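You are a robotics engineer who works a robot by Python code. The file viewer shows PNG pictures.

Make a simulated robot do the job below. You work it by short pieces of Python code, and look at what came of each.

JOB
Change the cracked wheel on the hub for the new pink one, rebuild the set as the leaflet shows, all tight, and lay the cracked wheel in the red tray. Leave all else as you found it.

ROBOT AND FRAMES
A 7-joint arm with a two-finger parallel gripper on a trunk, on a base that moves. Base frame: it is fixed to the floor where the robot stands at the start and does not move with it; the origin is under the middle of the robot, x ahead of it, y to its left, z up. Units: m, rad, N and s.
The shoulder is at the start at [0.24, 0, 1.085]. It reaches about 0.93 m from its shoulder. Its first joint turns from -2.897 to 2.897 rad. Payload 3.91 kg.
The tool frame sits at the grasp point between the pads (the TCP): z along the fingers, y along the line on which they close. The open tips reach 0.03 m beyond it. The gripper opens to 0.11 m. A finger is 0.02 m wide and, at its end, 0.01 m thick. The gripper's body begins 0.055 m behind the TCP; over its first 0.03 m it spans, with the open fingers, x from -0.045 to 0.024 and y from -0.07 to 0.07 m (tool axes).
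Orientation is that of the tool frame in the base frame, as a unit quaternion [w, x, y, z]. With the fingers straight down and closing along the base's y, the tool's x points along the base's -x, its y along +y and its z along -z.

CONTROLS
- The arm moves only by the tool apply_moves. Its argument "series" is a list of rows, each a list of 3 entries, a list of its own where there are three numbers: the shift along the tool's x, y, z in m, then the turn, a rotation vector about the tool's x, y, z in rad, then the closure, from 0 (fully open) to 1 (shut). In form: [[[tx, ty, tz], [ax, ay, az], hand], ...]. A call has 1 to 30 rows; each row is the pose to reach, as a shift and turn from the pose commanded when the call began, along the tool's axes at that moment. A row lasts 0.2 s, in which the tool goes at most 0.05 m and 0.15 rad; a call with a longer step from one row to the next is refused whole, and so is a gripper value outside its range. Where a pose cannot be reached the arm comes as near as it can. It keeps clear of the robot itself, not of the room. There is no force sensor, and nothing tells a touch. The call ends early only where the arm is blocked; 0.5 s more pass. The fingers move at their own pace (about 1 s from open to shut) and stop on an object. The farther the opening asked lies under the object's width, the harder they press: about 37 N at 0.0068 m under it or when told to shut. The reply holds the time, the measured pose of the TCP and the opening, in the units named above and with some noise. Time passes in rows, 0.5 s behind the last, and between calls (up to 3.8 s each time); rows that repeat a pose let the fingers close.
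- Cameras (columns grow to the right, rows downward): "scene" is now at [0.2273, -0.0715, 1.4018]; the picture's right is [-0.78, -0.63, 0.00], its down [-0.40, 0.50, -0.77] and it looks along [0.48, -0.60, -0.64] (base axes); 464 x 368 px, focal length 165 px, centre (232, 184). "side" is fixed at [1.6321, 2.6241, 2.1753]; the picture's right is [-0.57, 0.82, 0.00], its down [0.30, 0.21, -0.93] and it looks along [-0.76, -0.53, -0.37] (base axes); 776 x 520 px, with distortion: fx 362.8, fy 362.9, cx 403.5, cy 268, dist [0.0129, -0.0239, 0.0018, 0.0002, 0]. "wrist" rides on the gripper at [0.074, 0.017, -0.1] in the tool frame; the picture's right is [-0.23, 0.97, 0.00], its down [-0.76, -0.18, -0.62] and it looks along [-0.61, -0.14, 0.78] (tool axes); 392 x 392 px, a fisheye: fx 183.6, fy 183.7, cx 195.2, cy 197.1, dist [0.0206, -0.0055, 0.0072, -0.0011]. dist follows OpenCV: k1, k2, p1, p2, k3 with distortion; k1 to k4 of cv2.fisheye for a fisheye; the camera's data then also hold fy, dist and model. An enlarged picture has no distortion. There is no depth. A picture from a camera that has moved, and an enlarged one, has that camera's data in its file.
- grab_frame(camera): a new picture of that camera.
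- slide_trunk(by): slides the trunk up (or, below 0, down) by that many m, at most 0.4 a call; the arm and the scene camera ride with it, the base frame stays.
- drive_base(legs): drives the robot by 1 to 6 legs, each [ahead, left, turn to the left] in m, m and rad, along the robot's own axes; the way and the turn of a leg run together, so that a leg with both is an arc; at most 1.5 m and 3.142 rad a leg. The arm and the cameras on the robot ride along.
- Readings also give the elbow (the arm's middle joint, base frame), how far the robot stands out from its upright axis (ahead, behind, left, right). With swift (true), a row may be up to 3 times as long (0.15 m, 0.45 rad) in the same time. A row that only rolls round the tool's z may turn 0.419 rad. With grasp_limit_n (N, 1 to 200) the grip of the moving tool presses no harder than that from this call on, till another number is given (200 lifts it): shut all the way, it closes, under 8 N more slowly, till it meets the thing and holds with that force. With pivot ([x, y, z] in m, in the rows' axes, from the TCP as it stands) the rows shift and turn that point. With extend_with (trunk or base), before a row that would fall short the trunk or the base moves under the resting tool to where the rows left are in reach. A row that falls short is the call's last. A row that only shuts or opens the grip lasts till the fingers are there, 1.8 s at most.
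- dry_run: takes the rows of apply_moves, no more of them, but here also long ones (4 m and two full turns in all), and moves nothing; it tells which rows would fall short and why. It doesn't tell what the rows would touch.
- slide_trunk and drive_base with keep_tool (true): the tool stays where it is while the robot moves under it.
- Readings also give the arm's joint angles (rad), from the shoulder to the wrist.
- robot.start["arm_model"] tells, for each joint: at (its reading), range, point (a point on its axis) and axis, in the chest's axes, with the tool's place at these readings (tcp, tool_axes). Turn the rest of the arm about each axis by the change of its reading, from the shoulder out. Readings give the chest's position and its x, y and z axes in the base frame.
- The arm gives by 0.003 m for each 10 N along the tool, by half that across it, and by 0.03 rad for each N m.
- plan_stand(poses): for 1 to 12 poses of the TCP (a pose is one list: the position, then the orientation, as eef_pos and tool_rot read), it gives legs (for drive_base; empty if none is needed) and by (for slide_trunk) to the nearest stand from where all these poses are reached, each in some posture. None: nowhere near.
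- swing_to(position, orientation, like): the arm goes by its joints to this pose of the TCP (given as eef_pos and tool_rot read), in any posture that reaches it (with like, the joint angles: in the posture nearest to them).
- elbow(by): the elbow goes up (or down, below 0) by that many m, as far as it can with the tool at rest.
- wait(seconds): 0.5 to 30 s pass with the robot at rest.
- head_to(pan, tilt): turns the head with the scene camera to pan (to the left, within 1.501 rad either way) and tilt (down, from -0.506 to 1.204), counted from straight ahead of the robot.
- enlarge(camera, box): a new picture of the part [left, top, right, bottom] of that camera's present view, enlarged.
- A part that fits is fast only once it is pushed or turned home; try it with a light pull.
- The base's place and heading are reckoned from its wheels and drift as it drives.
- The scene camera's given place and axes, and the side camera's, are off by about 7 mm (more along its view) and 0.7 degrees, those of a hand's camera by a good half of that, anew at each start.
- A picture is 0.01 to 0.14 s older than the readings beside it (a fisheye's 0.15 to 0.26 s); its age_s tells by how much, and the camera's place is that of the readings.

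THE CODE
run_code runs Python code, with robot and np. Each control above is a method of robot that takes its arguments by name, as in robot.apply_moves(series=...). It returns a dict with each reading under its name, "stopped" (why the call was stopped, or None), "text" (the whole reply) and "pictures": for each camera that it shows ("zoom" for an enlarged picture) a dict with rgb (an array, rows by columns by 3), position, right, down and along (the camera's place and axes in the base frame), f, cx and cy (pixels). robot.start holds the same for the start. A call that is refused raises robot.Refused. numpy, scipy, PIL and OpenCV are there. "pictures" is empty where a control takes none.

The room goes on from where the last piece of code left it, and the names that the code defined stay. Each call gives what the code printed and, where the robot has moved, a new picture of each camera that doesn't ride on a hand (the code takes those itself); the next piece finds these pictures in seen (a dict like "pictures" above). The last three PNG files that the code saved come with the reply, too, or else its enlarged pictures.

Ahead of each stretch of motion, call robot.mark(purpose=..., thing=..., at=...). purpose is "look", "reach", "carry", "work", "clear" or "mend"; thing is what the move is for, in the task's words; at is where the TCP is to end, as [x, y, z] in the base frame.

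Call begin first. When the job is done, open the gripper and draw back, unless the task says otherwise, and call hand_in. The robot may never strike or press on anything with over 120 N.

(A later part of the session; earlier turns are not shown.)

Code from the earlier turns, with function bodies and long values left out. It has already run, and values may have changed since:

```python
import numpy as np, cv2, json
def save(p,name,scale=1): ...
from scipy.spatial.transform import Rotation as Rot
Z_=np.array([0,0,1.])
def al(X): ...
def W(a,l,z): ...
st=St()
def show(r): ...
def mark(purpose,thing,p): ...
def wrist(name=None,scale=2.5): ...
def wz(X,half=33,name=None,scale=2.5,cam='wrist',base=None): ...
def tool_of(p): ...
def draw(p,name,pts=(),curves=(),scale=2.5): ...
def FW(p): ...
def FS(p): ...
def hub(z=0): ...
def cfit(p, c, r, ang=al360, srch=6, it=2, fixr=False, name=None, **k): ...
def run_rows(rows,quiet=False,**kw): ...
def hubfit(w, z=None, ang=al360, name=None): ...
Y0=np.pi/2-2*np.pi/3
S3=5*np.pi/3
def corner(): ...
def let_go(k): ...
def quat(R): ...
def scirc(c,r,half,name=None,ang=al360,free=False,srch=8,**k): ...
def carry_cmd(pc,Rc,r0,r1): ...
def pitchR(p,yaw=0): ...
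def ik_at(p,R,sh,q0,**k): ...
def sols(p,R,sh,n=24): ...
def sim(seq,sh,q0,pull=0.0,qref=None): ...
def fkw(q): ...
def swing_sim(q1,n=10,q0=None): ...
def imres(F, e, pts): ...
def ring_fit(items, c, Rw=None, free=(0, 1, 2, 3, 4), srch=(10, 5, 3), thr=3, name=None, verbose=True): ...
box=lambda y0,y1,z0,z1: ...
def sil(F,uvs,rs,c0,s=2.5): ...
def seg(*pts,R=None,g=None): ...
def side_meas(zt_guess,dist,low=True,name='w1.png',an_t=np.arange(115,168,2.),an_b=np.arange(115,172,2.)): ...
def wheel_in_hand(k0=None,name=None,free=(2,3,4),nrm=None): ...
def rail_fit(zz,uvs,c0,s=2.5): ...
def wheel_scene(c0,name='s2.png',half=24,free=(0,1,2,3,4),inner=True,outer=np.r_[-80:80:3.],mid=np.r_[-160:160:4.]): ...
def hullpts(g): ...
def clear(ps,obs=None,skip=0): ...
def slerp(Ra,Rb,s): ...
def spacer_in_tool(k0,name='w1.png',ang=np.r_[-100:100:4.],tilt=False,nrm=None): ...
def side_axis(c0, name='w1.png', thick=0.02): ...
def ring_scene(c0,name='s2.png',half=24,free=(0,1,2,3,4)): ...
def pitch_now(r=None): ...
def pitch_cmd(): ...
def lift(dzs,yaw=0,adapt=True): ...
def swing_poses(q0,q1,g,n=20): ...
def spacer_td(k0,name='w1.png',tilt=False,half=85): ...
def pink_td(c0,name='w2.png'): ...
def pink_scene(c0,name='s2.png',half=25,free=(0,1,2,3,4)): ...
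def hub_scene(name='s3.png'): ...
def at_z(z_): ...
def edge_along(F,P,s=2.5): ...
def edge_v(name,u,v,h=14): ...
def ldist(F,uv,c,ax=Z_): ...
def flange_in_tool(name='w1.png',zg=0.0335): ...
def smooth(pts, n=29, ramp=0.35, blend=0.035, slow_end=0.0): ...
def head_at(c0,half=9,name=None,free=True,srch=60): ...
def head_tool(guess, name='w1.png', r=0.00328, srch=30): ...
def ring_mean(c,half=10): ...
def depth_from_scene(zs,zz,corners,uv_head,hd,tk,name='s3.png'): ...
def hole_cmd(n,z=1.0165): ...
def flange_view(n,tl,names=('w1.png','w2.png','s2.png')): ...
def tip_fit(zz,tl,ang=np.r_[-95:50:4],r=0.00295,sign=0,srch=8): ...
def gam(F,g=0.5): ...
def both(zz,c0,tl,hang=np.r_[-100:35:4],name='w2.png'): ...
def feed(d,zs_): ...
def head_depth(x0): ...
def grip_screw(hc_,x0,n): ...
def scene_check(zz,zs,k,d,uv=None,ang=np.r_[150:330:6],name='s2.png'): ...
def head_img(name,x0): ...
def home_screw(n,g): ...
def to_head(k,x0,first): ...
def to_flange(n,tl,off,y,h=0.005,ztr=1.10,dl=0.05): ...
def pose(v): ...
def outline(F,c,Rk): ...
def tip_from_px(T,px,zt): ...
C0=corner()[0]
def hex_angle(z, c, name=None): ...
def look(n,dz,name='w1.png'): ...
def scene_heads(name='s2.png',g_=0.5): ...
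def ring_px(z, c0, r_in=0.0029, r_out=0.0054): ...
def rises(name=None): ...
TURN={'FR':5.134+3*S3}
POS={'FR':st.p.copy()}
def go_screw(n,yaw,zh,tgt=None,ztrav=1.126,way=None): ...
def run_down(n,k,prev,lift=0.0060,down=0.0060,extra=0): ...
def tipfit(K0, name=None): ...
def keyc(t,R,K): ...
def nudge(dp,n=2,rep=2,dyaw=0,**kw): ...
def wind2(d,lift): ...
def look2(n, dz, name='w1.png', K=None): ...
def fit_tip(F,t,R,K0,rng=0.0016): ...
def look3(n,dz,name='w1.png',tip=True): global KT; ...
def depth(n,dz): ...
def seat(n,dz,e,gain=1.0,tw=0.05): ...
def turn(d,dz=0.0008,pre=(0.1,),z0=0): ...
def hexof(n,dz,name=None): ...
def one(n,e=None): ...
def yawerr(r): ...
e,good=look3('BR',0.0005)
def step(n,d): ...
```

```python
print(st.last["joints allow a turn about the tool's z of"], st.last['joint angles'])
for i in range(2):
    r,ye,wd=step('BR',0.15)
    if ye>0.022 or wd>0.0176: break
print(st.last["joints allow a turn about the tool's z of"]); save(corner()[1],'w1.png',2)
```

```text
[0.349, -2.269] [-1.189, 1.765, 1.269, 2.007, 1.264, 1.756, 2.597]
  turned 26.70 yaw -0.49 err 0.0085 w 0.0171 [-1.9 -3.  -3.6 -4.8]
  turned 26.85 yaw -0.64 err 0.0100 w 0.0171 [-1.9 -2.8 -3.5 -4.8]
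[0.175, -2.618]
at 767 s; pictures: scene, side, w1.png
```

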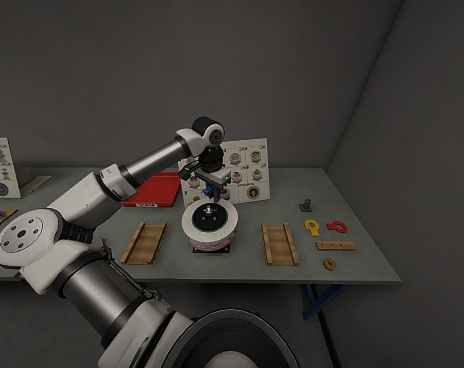

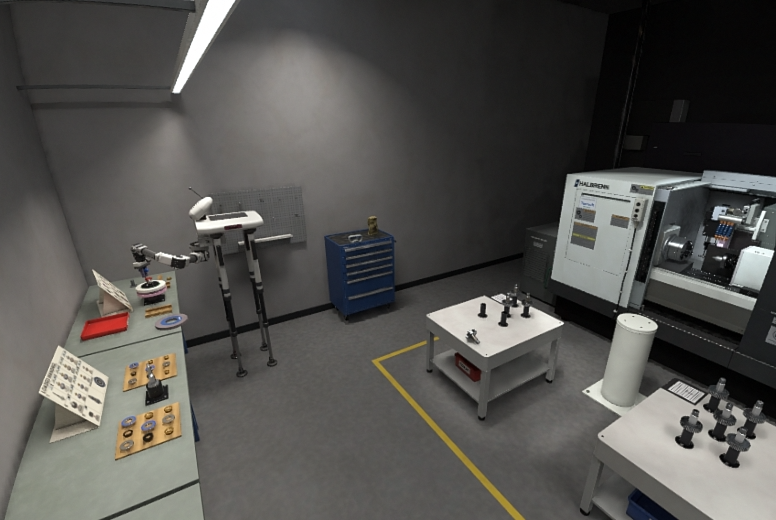

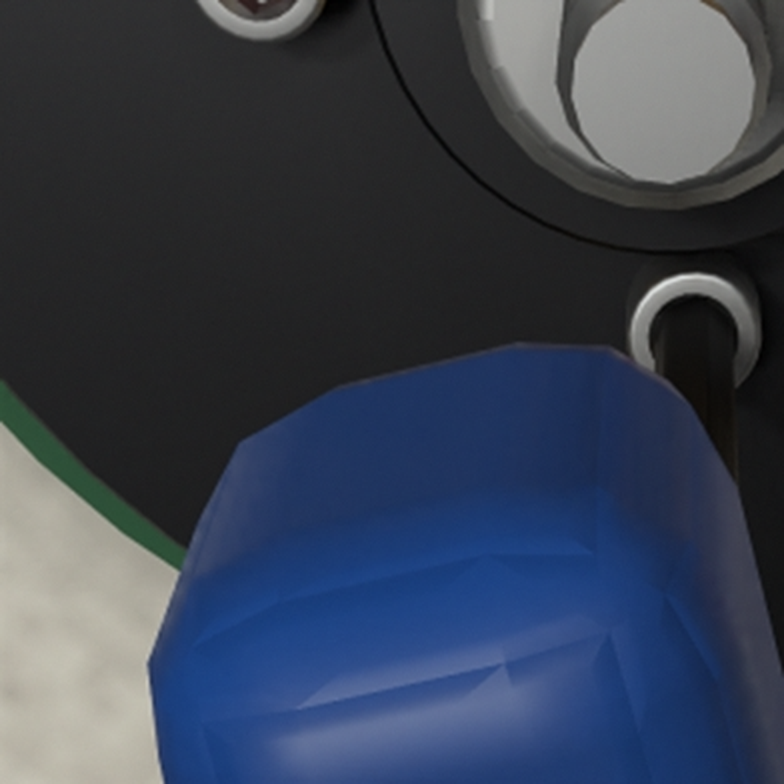

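```python
wind2(2*np.pi/3,0.0058); e,good=look3('BR',-0.0002)
if good and seat('BR',-0.0002,e)>0.0012:
    for i in range(8):
        r,ye,wd=step('BR',0.22)
        if ye>0.02 or wd>0.0175: break
    print(rises('s1.png')); save(corner()[1],'w2.png',2)
```

```text
t 769.2 stop None | alz [ 0.8179 -0.2383  1.1165] yaw 1.460 err mm [0.2 0.3 1.8] rot [-0.002  0.001  0.003] w 0.0171 
   q [-1.232, 1.92, 1.351, 2.004, 1.162, 1.613, 0.869] elb [0.55 0.   1.29] trunk [-0.677, 0.006]
BR socket-tip mm [ 0.77  1.26 -1.99] fit 0.02/34 white z 1.0105 tip [-0.5  0.2 90. ] 1.23 slip [-4.7 -5.5 -4.7 -2.7] good True
  seated 0.2 mm deep, z err 6.5
at 771 s; pictures: scene, side, w1.png
```

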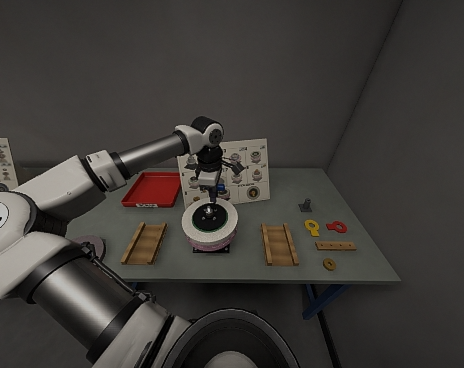

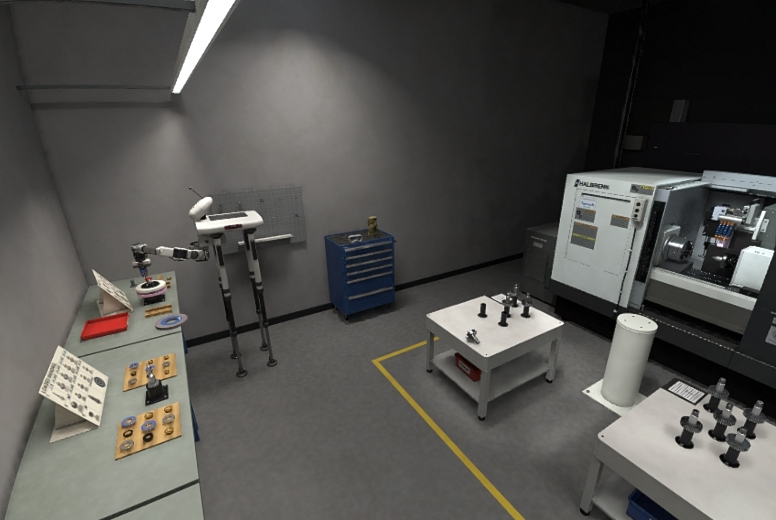

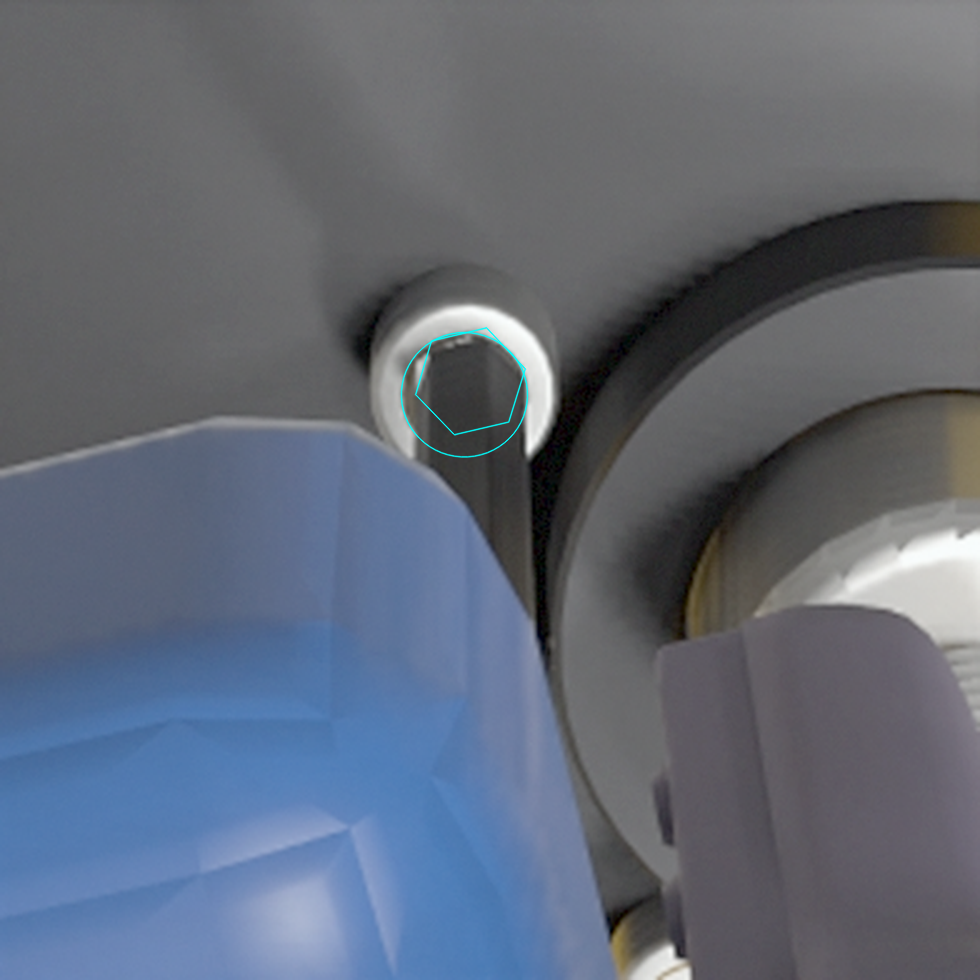

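```python
KT=np.array([-0.0011,0.0001,0.090])
mark('mend','hex key',st.p)
v=st.R.T@W(0.0,-0.0006,0); x,y=float(v[0]),float(v[1])
r=run_rows([[[0,0,-0.003],[0,0,0],1.0],[[0,0,-0.0058],[0,0,0],1.0]]+[[[x,y,-0.0058],[0,0,0],1.0]]*3)
e,good=look3('BR',-0.0002,tip=False); print(rises('s1.png'))
```

```text
t 771.6 stop None | alz [ 0.8172 -0.237   1.1163] yaw 1.462 err mm [-1.3  0.8  1.5] rot [-0.004 -0.002  0.006] w 0.0171 
   q [-1.234, 1.918, 1.349, 2.004, 1.164, 1.613, 0.871] elb [0.55 0.   1.29] trunk [-0.677, 0.006]
BR socket-tip mm [ 0.29 -0.12 -1.89] fit 0.01/34 white z 1.0100 tip [-1.1  0.1 90. ] 0.00 slip [5.2 5.8 6.5 6.7] good True
{'FR': (0.21, 0.25, 97), 'BL': (0.56, 0.09, 72), 'FL': (0.45, 0.25, 97), 'BR': (-0.21, 0.04, 105)}
at 772 s; pictures: scene, side, w1.png, s1.png
```

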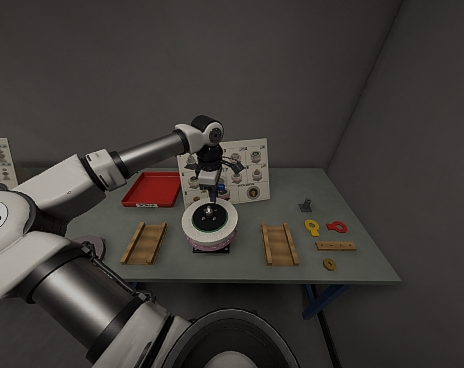

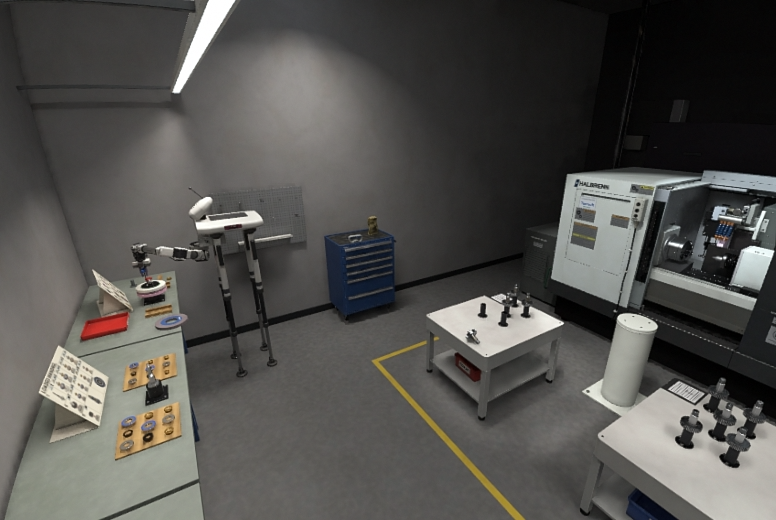

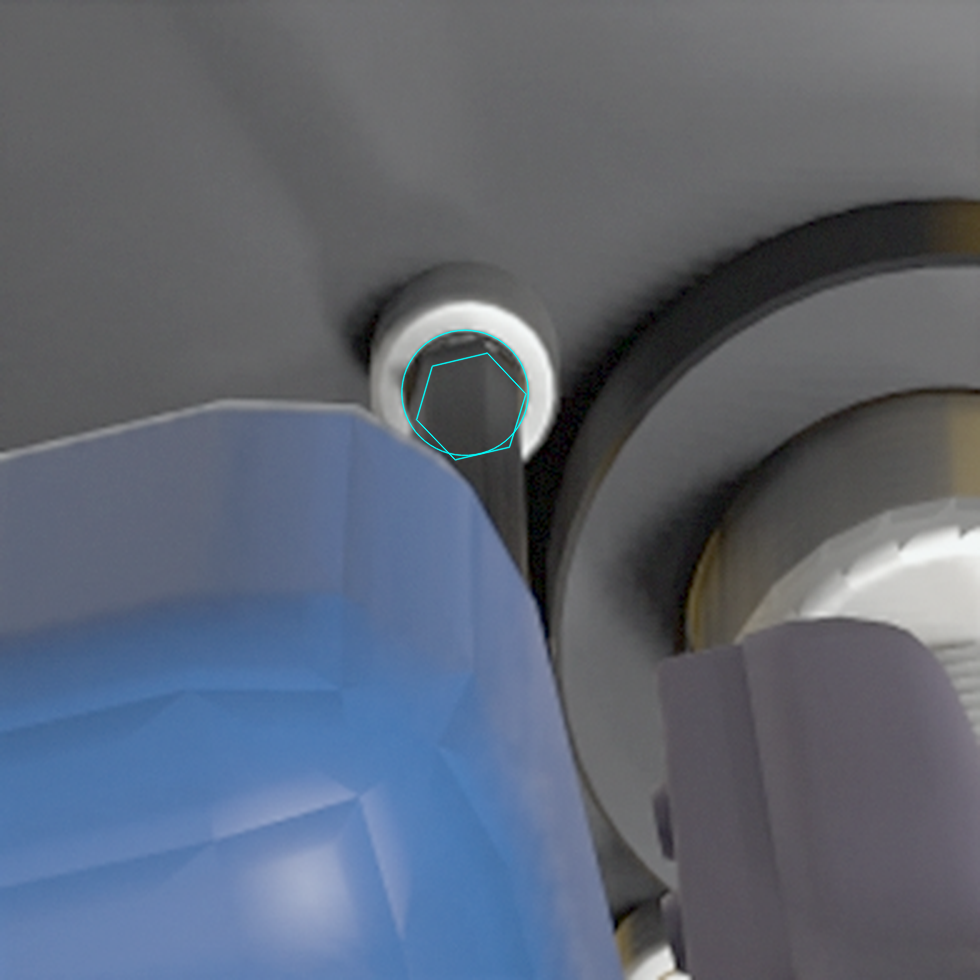

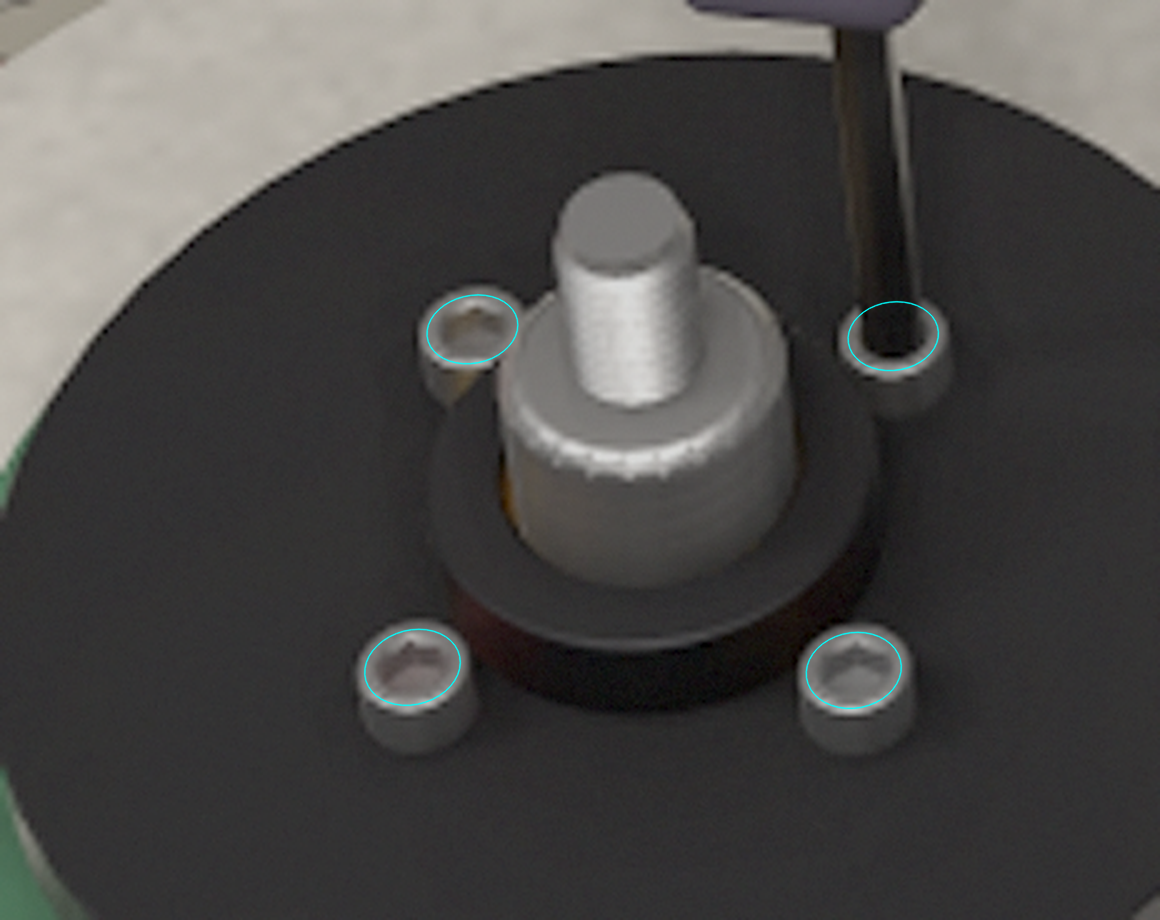

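```python
r=nudge(Z_*0.0035,n=2,rep=2)
def key_views(K):
    w=wrist(); t,R=tool_of(w); hb=hubfit(w)
    z=wz(t+R@K,8); draw(gam(FW(z),0.5),'w1.png',curves=keyc(t,R,K)[:1])
    z0=wz(hub(1.01),30,cam='scene'); ref=cfit(FS(z0),W(0.8013,-0.218,1.0087),0.066,np.r_[60:300:4.],srch=5,it=3,fixr=True,sign=1)[0]
    off=ref-hb[0]; zs=wz(t+R@K+Z_*0.01,7,cam='scene'); print('off',al(off),'white',hb[0][2])
    draw(gam(FS(zs),0.45),'s1.png',curves=keyc(t+off,R,K)[:1])
key_views(KT); print((corner()[0]-C0).round(1))
```

```text
t 772.5 stop None | alz [ 0.8186 -0.237   1.1207] yaw 1.462 err mm [0.1 0.9 2.4] rot [-0.004 -0.002  0.006] w 0.0171 
   q [-1.236, 1.922, 1.344, 2.0, 1.159, 1.616, 0.871] elb [0.54 0.   1.29] trunk [-0.677, 0.006]
off [ 0.0014  0.0015 -0.0009] white 1.0095710471399464
[5.2 5.8 6.4 6.9]
at 773 s; pictures: scene, side, w1.png, s1.png
```

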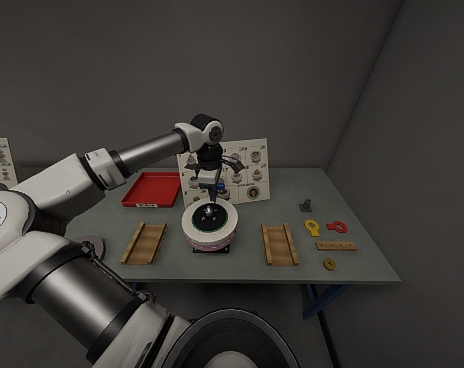

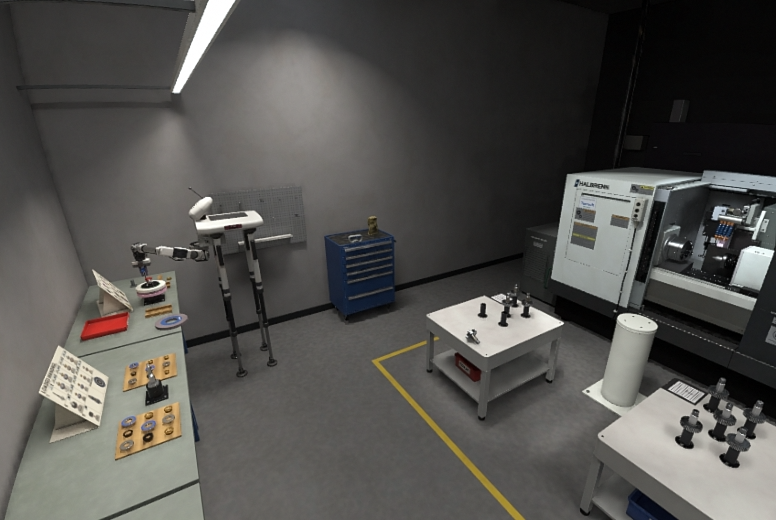

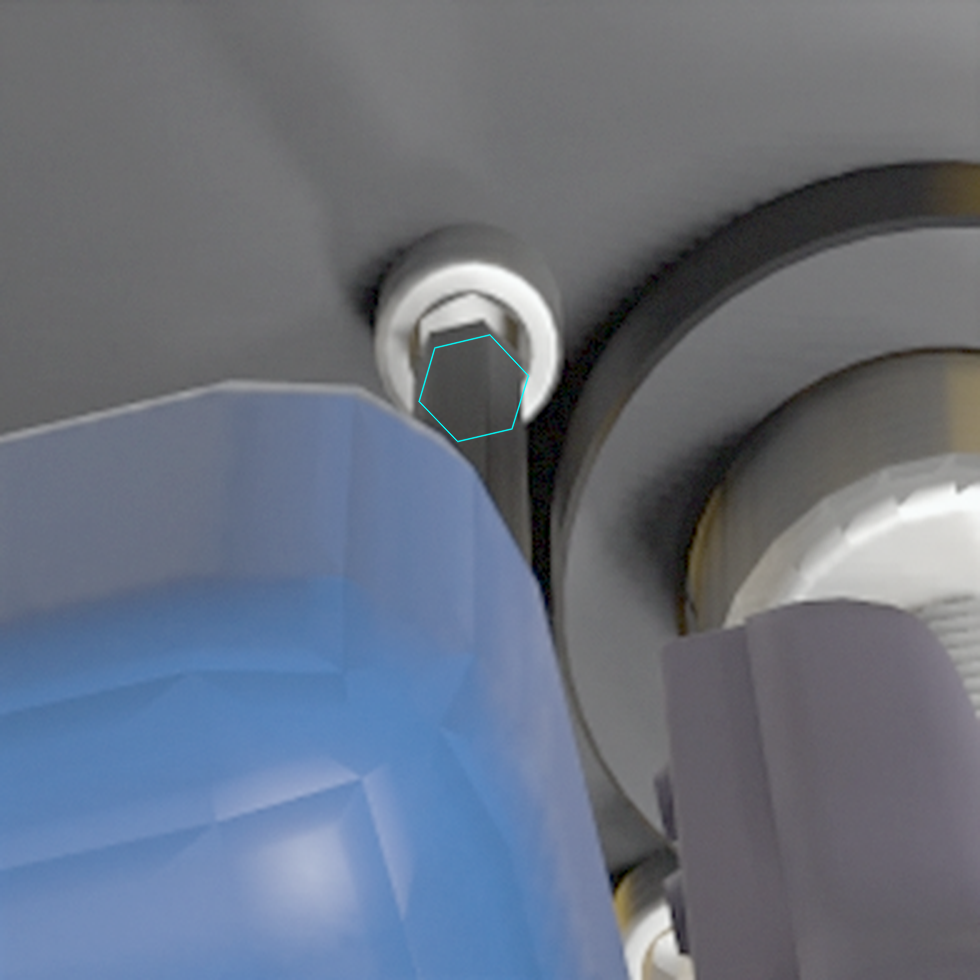

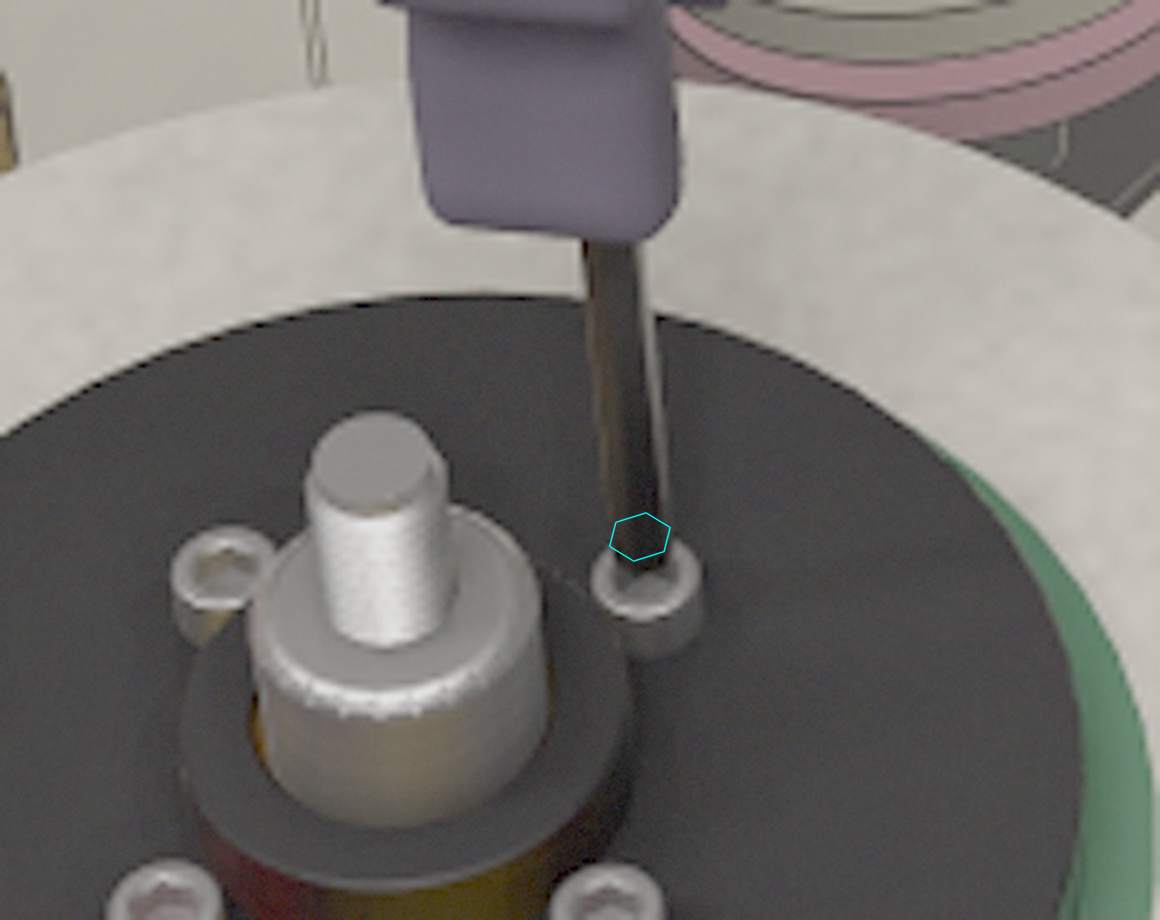

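```python
KT=np.array([-0.0010,0.0,0.0923]); ZK=1.1134+0.0023
for n,dz in [('FR',0.0004),('BL',0.0007),('BR',-0.0002)]:
    try: hexof(n,dz,'h_%s.png'%n)
    except Exception as ex: print(n,ex)
print(np.degrees(st.yaw)+90, (np.degrees(st.yaw)+90)%60)
```

```text
FR corner 57.00000000000001 fit 0.01/60 start yaws [np.float64(4.66)]
BL corner 51.0 fit 0.01/24 start yaws [np.float64(4.555)]
BR corner 13.0 fit 0.01/41 start yaws [np.float64(4.939)]
173.46757960500955 53.46757960500955
at 773 s; pictures: h_FR.png, h_BL.png, h_BR.png
```

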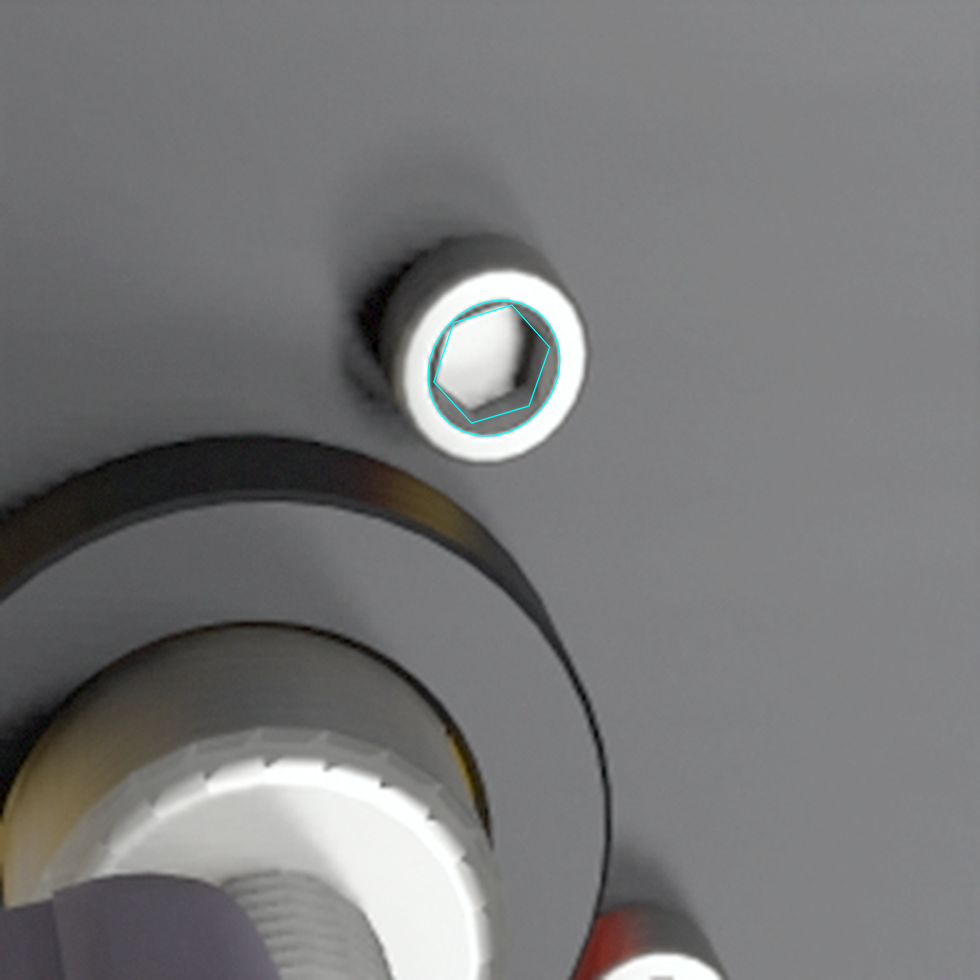

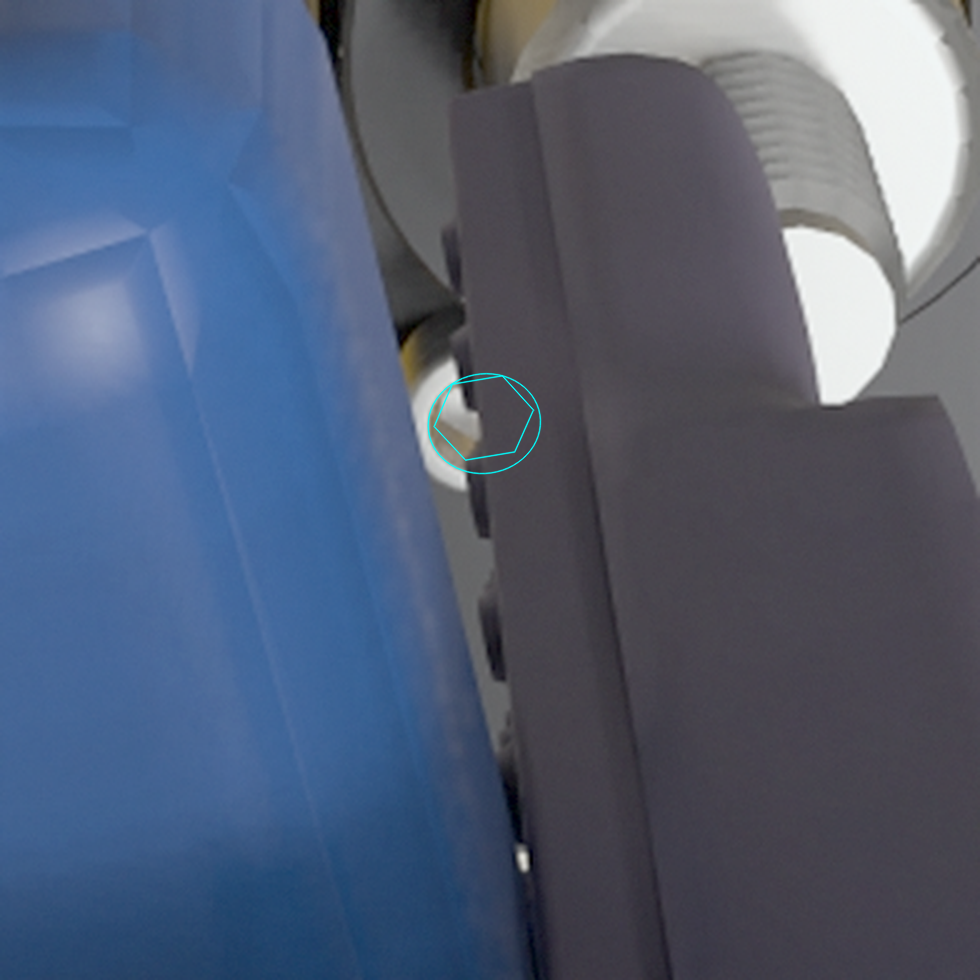

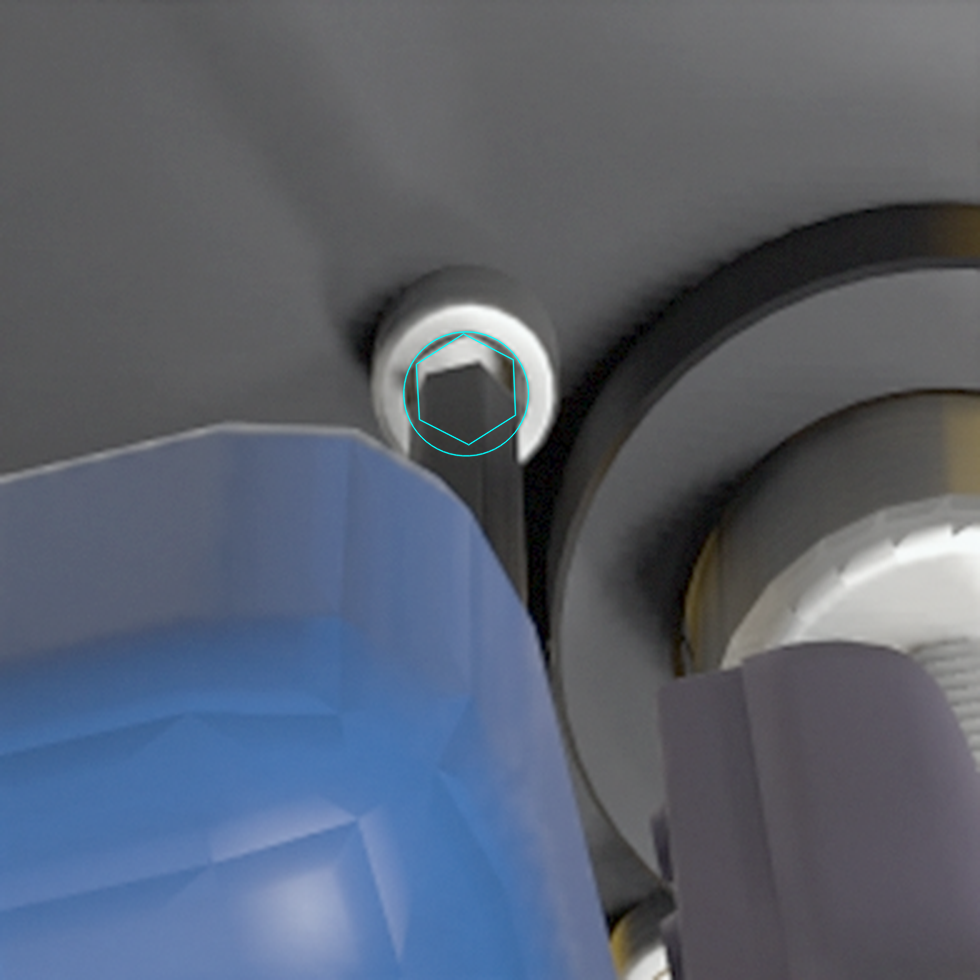

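```python
mark('work','socket screw',st.p-Z_*0.007)
e,good=look3('BR',-0.0002,tip=True)
dy=np.radians(19.0); Rn=Rot.from_rotvec([0,0,dy]).as_matrix()@st.R
sh=(e+st.R@KT-Rn@KT)*[1,1,0]; print(al(sh))
r=nudge(sh-Z_*0.0008,n=3,rep=2,dyaw=dy)
e,good=look3('BR',-0.0002,tip=False)
```

```text
BR socket-tip mm [-0.3   0.2  -2.89] fit 0.02/33 white z 1.0096 tip [-0.9 -0.4 92.3] 1.04 slip [5.  5.8 6.4 6.5] good True
[ 0.      0.0001 -0.    ]
t 773.6 stop None | alz [ 0.8174 -0.2385  1.1183] yaw 1.786 err mm [-1.1 -0.7  0.8] rot [-0.002 -0.004 -0.003] w 0.0171 
   q [-1.23, 1.904, 1.337, 2.002, 1.171, 1.628, 0.538] elb [0.55 0.   1.29] trunk [-0.677, 0.006]
BR socket-tip mm [-0.68  0.45 -1.56] fit 0.02/30 white z 1.0099 tip [-0.9 -0.4 92.3] 0.00 slip [5.2 5.8 5.7 5.7] good True
at 774 s; pictures: scene, side, w1.png
```

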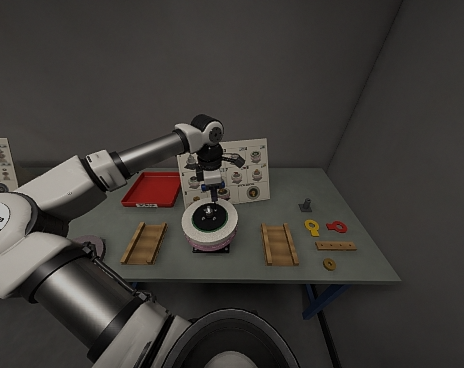

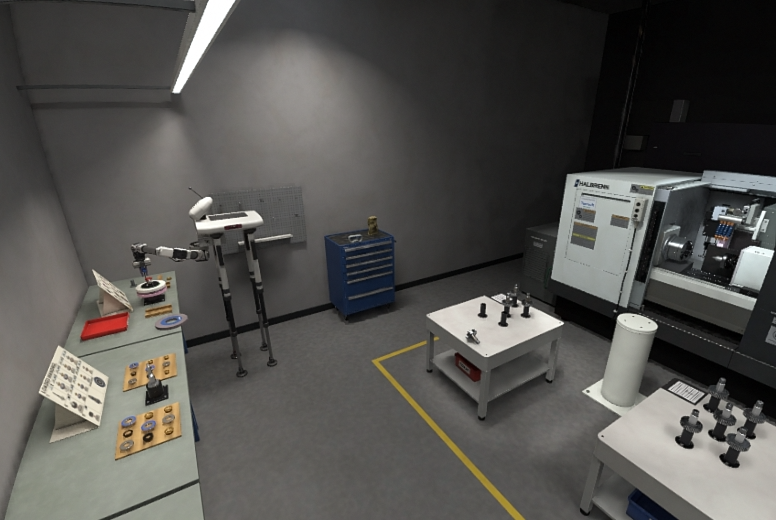

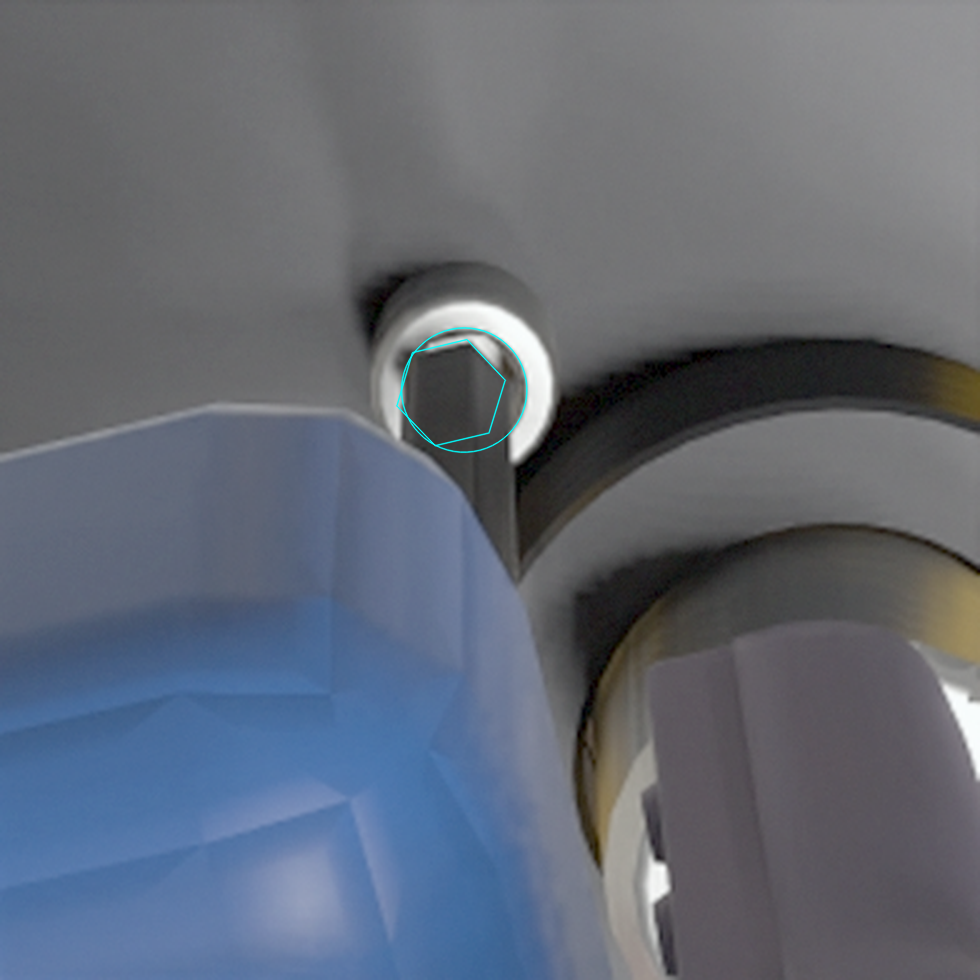

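```python
TURN['BR']-=0.34
if seat('BR',-0.0002,e,gain=0.75,tw=0.03)>0.0012:
    for i in range(7):
        r,ye,wd=step('BR',0.2)
        if ye>0.02 or wd>0.0175: break
    print(rises('s1.png')); save(corner()[1],'w2.png',2)
```

```text
seated 0.9 mm deep, z err 3.9
at 775 s; pictures: scene, side
```

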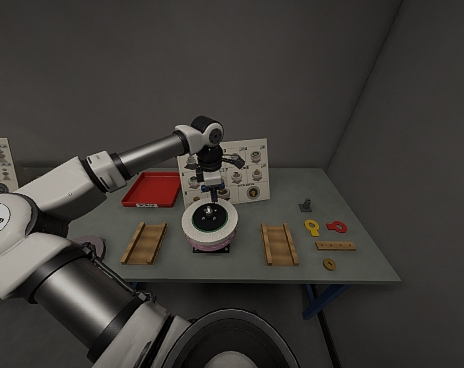

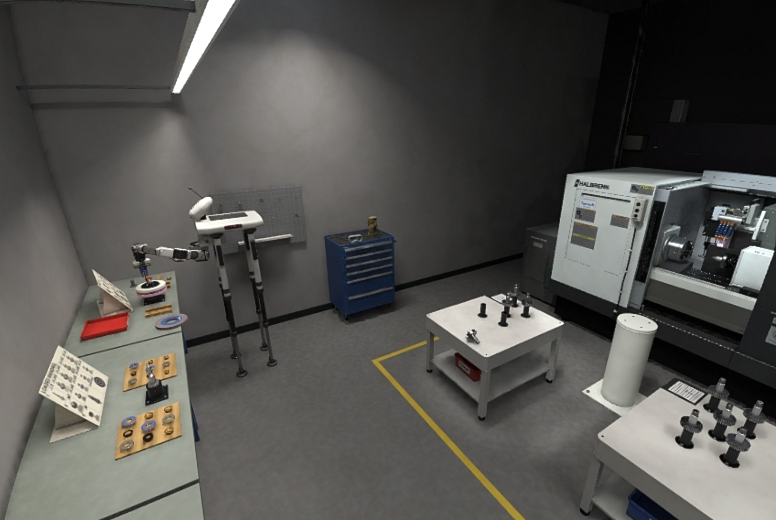

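```python
e,good=look3('BR',-0.0002,tip=False); print(rises('s1.png'), [round(depth('BR',-0.0002)*1000,2) for i in range(3)]); show(st.last)
```

```text
BR socket-tip mm [-0.17  0.19  0.87] fit 0.01/34 white z 1.0092 tip [-0.9 -0.4 92.3] 0.00 slip [5.7 6.  5.7 6.2] good True
{'FR': (0.27, 0.24, 94), 'BL': (0.54, 0.07, 66), 'FL': (0.38, 0.24, 95), 'BR': (-0.21, 0.0, 101)} [np.float64(0.87), np.float64(0.88), np.float64(0.87)]
t 774.9 stop None | alz [ 0.8168 -0.2381  1.1152] yaw 1.788 err mm [-1.2 -0.7  3.9] rot [-0.001 -0.006  0.   ] w 0.0171 
   q [-1.234, 1.901, 1.342, 2.009, 1.178, 1.621, 0.532] elb [0.55 0.   1.29] trunk [-0.677, 0.006]
at 775 s; pictures: w1.png, s1.png
```

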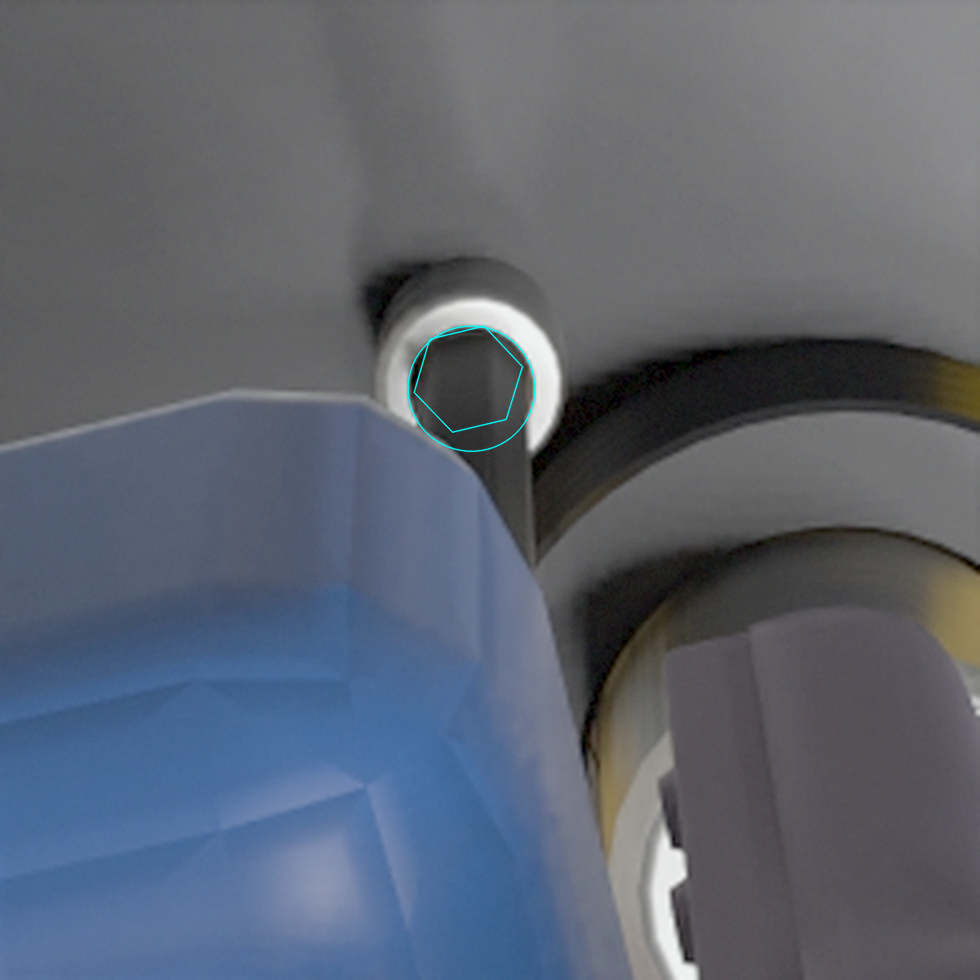

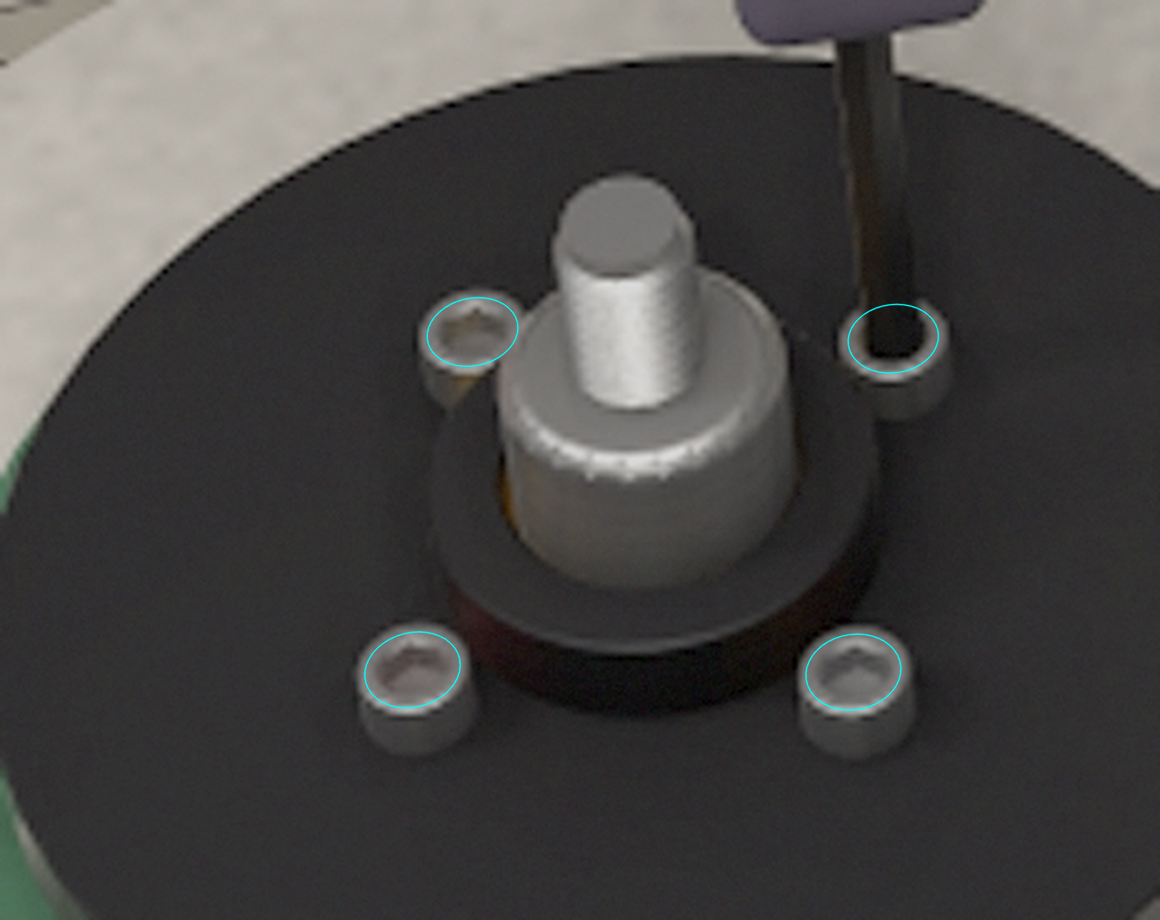

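```python
r=run_rows([[[0,0,0.001],[0,0,0.1],1.0]],quiet=True); st.yaw-=0.1; TURN['BR']+=0.1; print(yawerr(r),depth('BR',-0.0002))
for i in range(6):
    r,ye,wd=step('BR',0.2)
    if ye>0.02 or wd>0.0175: break
print(rises('s1.png'),depth('BR',-0.0002)); save(corner()[1],'w2.png',2)
```

```text
0.004804080521503942 0.0031788724557511028
  turned 26.81 yaw 1.49 err 0.0134 w 0.0171 [5.4 6.  6.5 6.7]
  turned 27.01 yaw 1.29 err 0.0173 w 0.0171 [5.6 6.  6.5 6.7]
  turned 27.21 yaw 1.09 err 0.0237 w 0.0171 [6.6 6.5 6.6 5.7]
{'FR': (0.21, 0.13, 95), 'BL': (0.49, 0.0, 66), 'FL': (0.31, 0.15, 96), 'BR': (-0.32, -0.06, 102)} 0.0028112284097998597
at 777 s; pictures: scene, side, s1.png, w2.png
```

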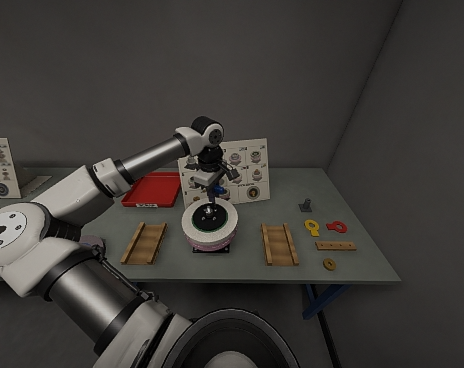

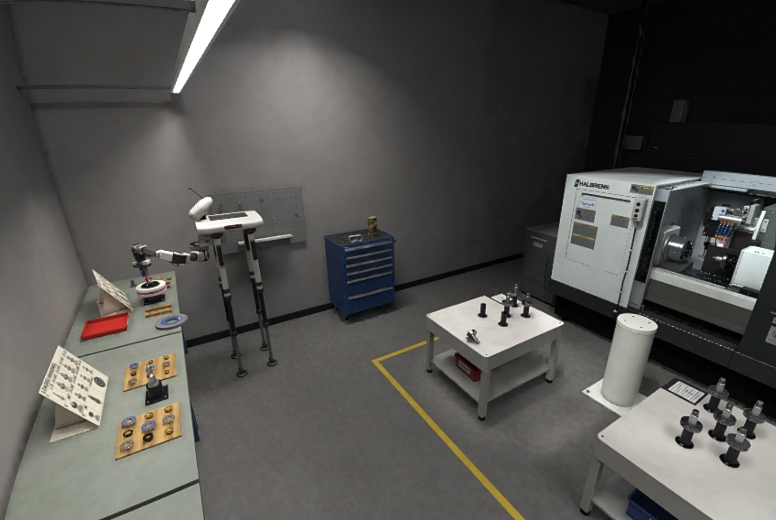

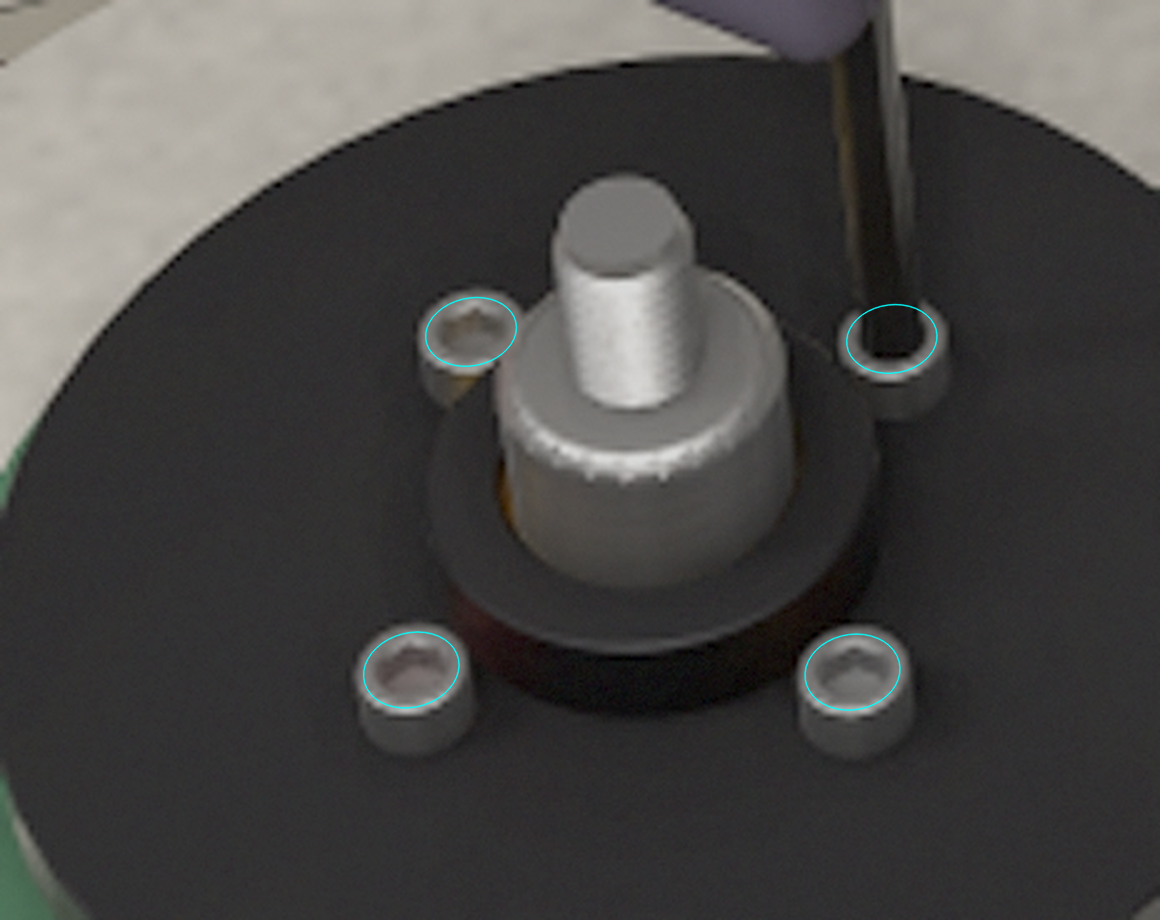

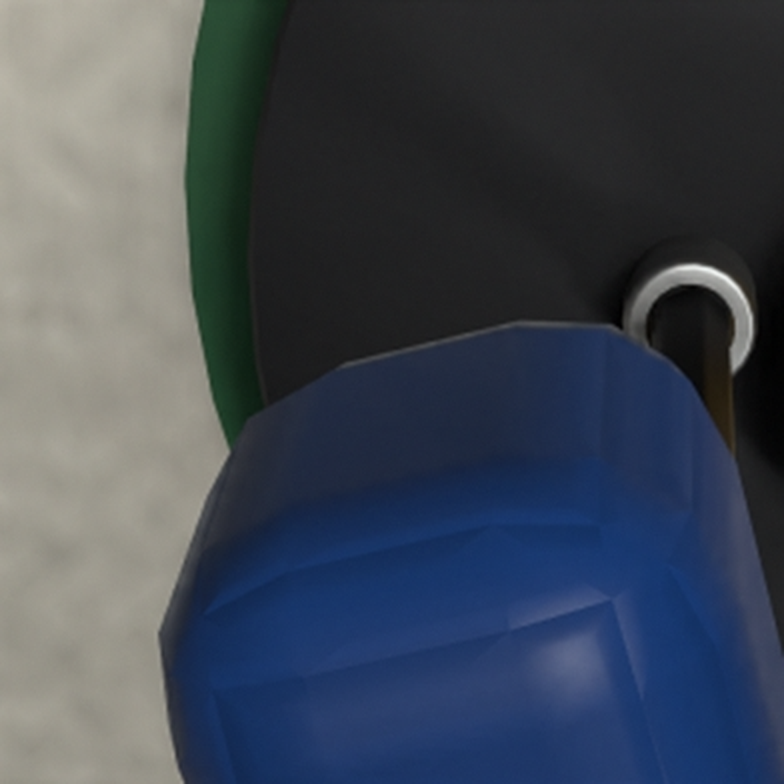

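```python
for i in range(2):
    r,ye,wd=step('BR',0.1)
    if ye>0.032 or wd>0.0175: break
show(r); save(corner()[1],'w2.png',2)
```

```text
turned 27.31 yaw 0.99 err 0.0200 w 0.0171 [6.5 7.2 7.1 5.5]
  turned 27.41 yaw 0.89 err 0.0141 w 0.0171 [6.7 7.  7.  5.3]
t 778.6 stop None | alz [ 0.8183 -0.2381  1.1141] yaw 0.903 err mm [ 0.3 -0.7  3.9] rot [ 0.001 -0.002  0.014] w 0.0171 
   q [-1.199, 1.787, 1.279, 2.007, 1.25, 1.733, 1.377] elb [0.56 0.01 1.25] trunk [-0.677, 0.006]
at 779 s; pictures: scene, side, w2.png
```

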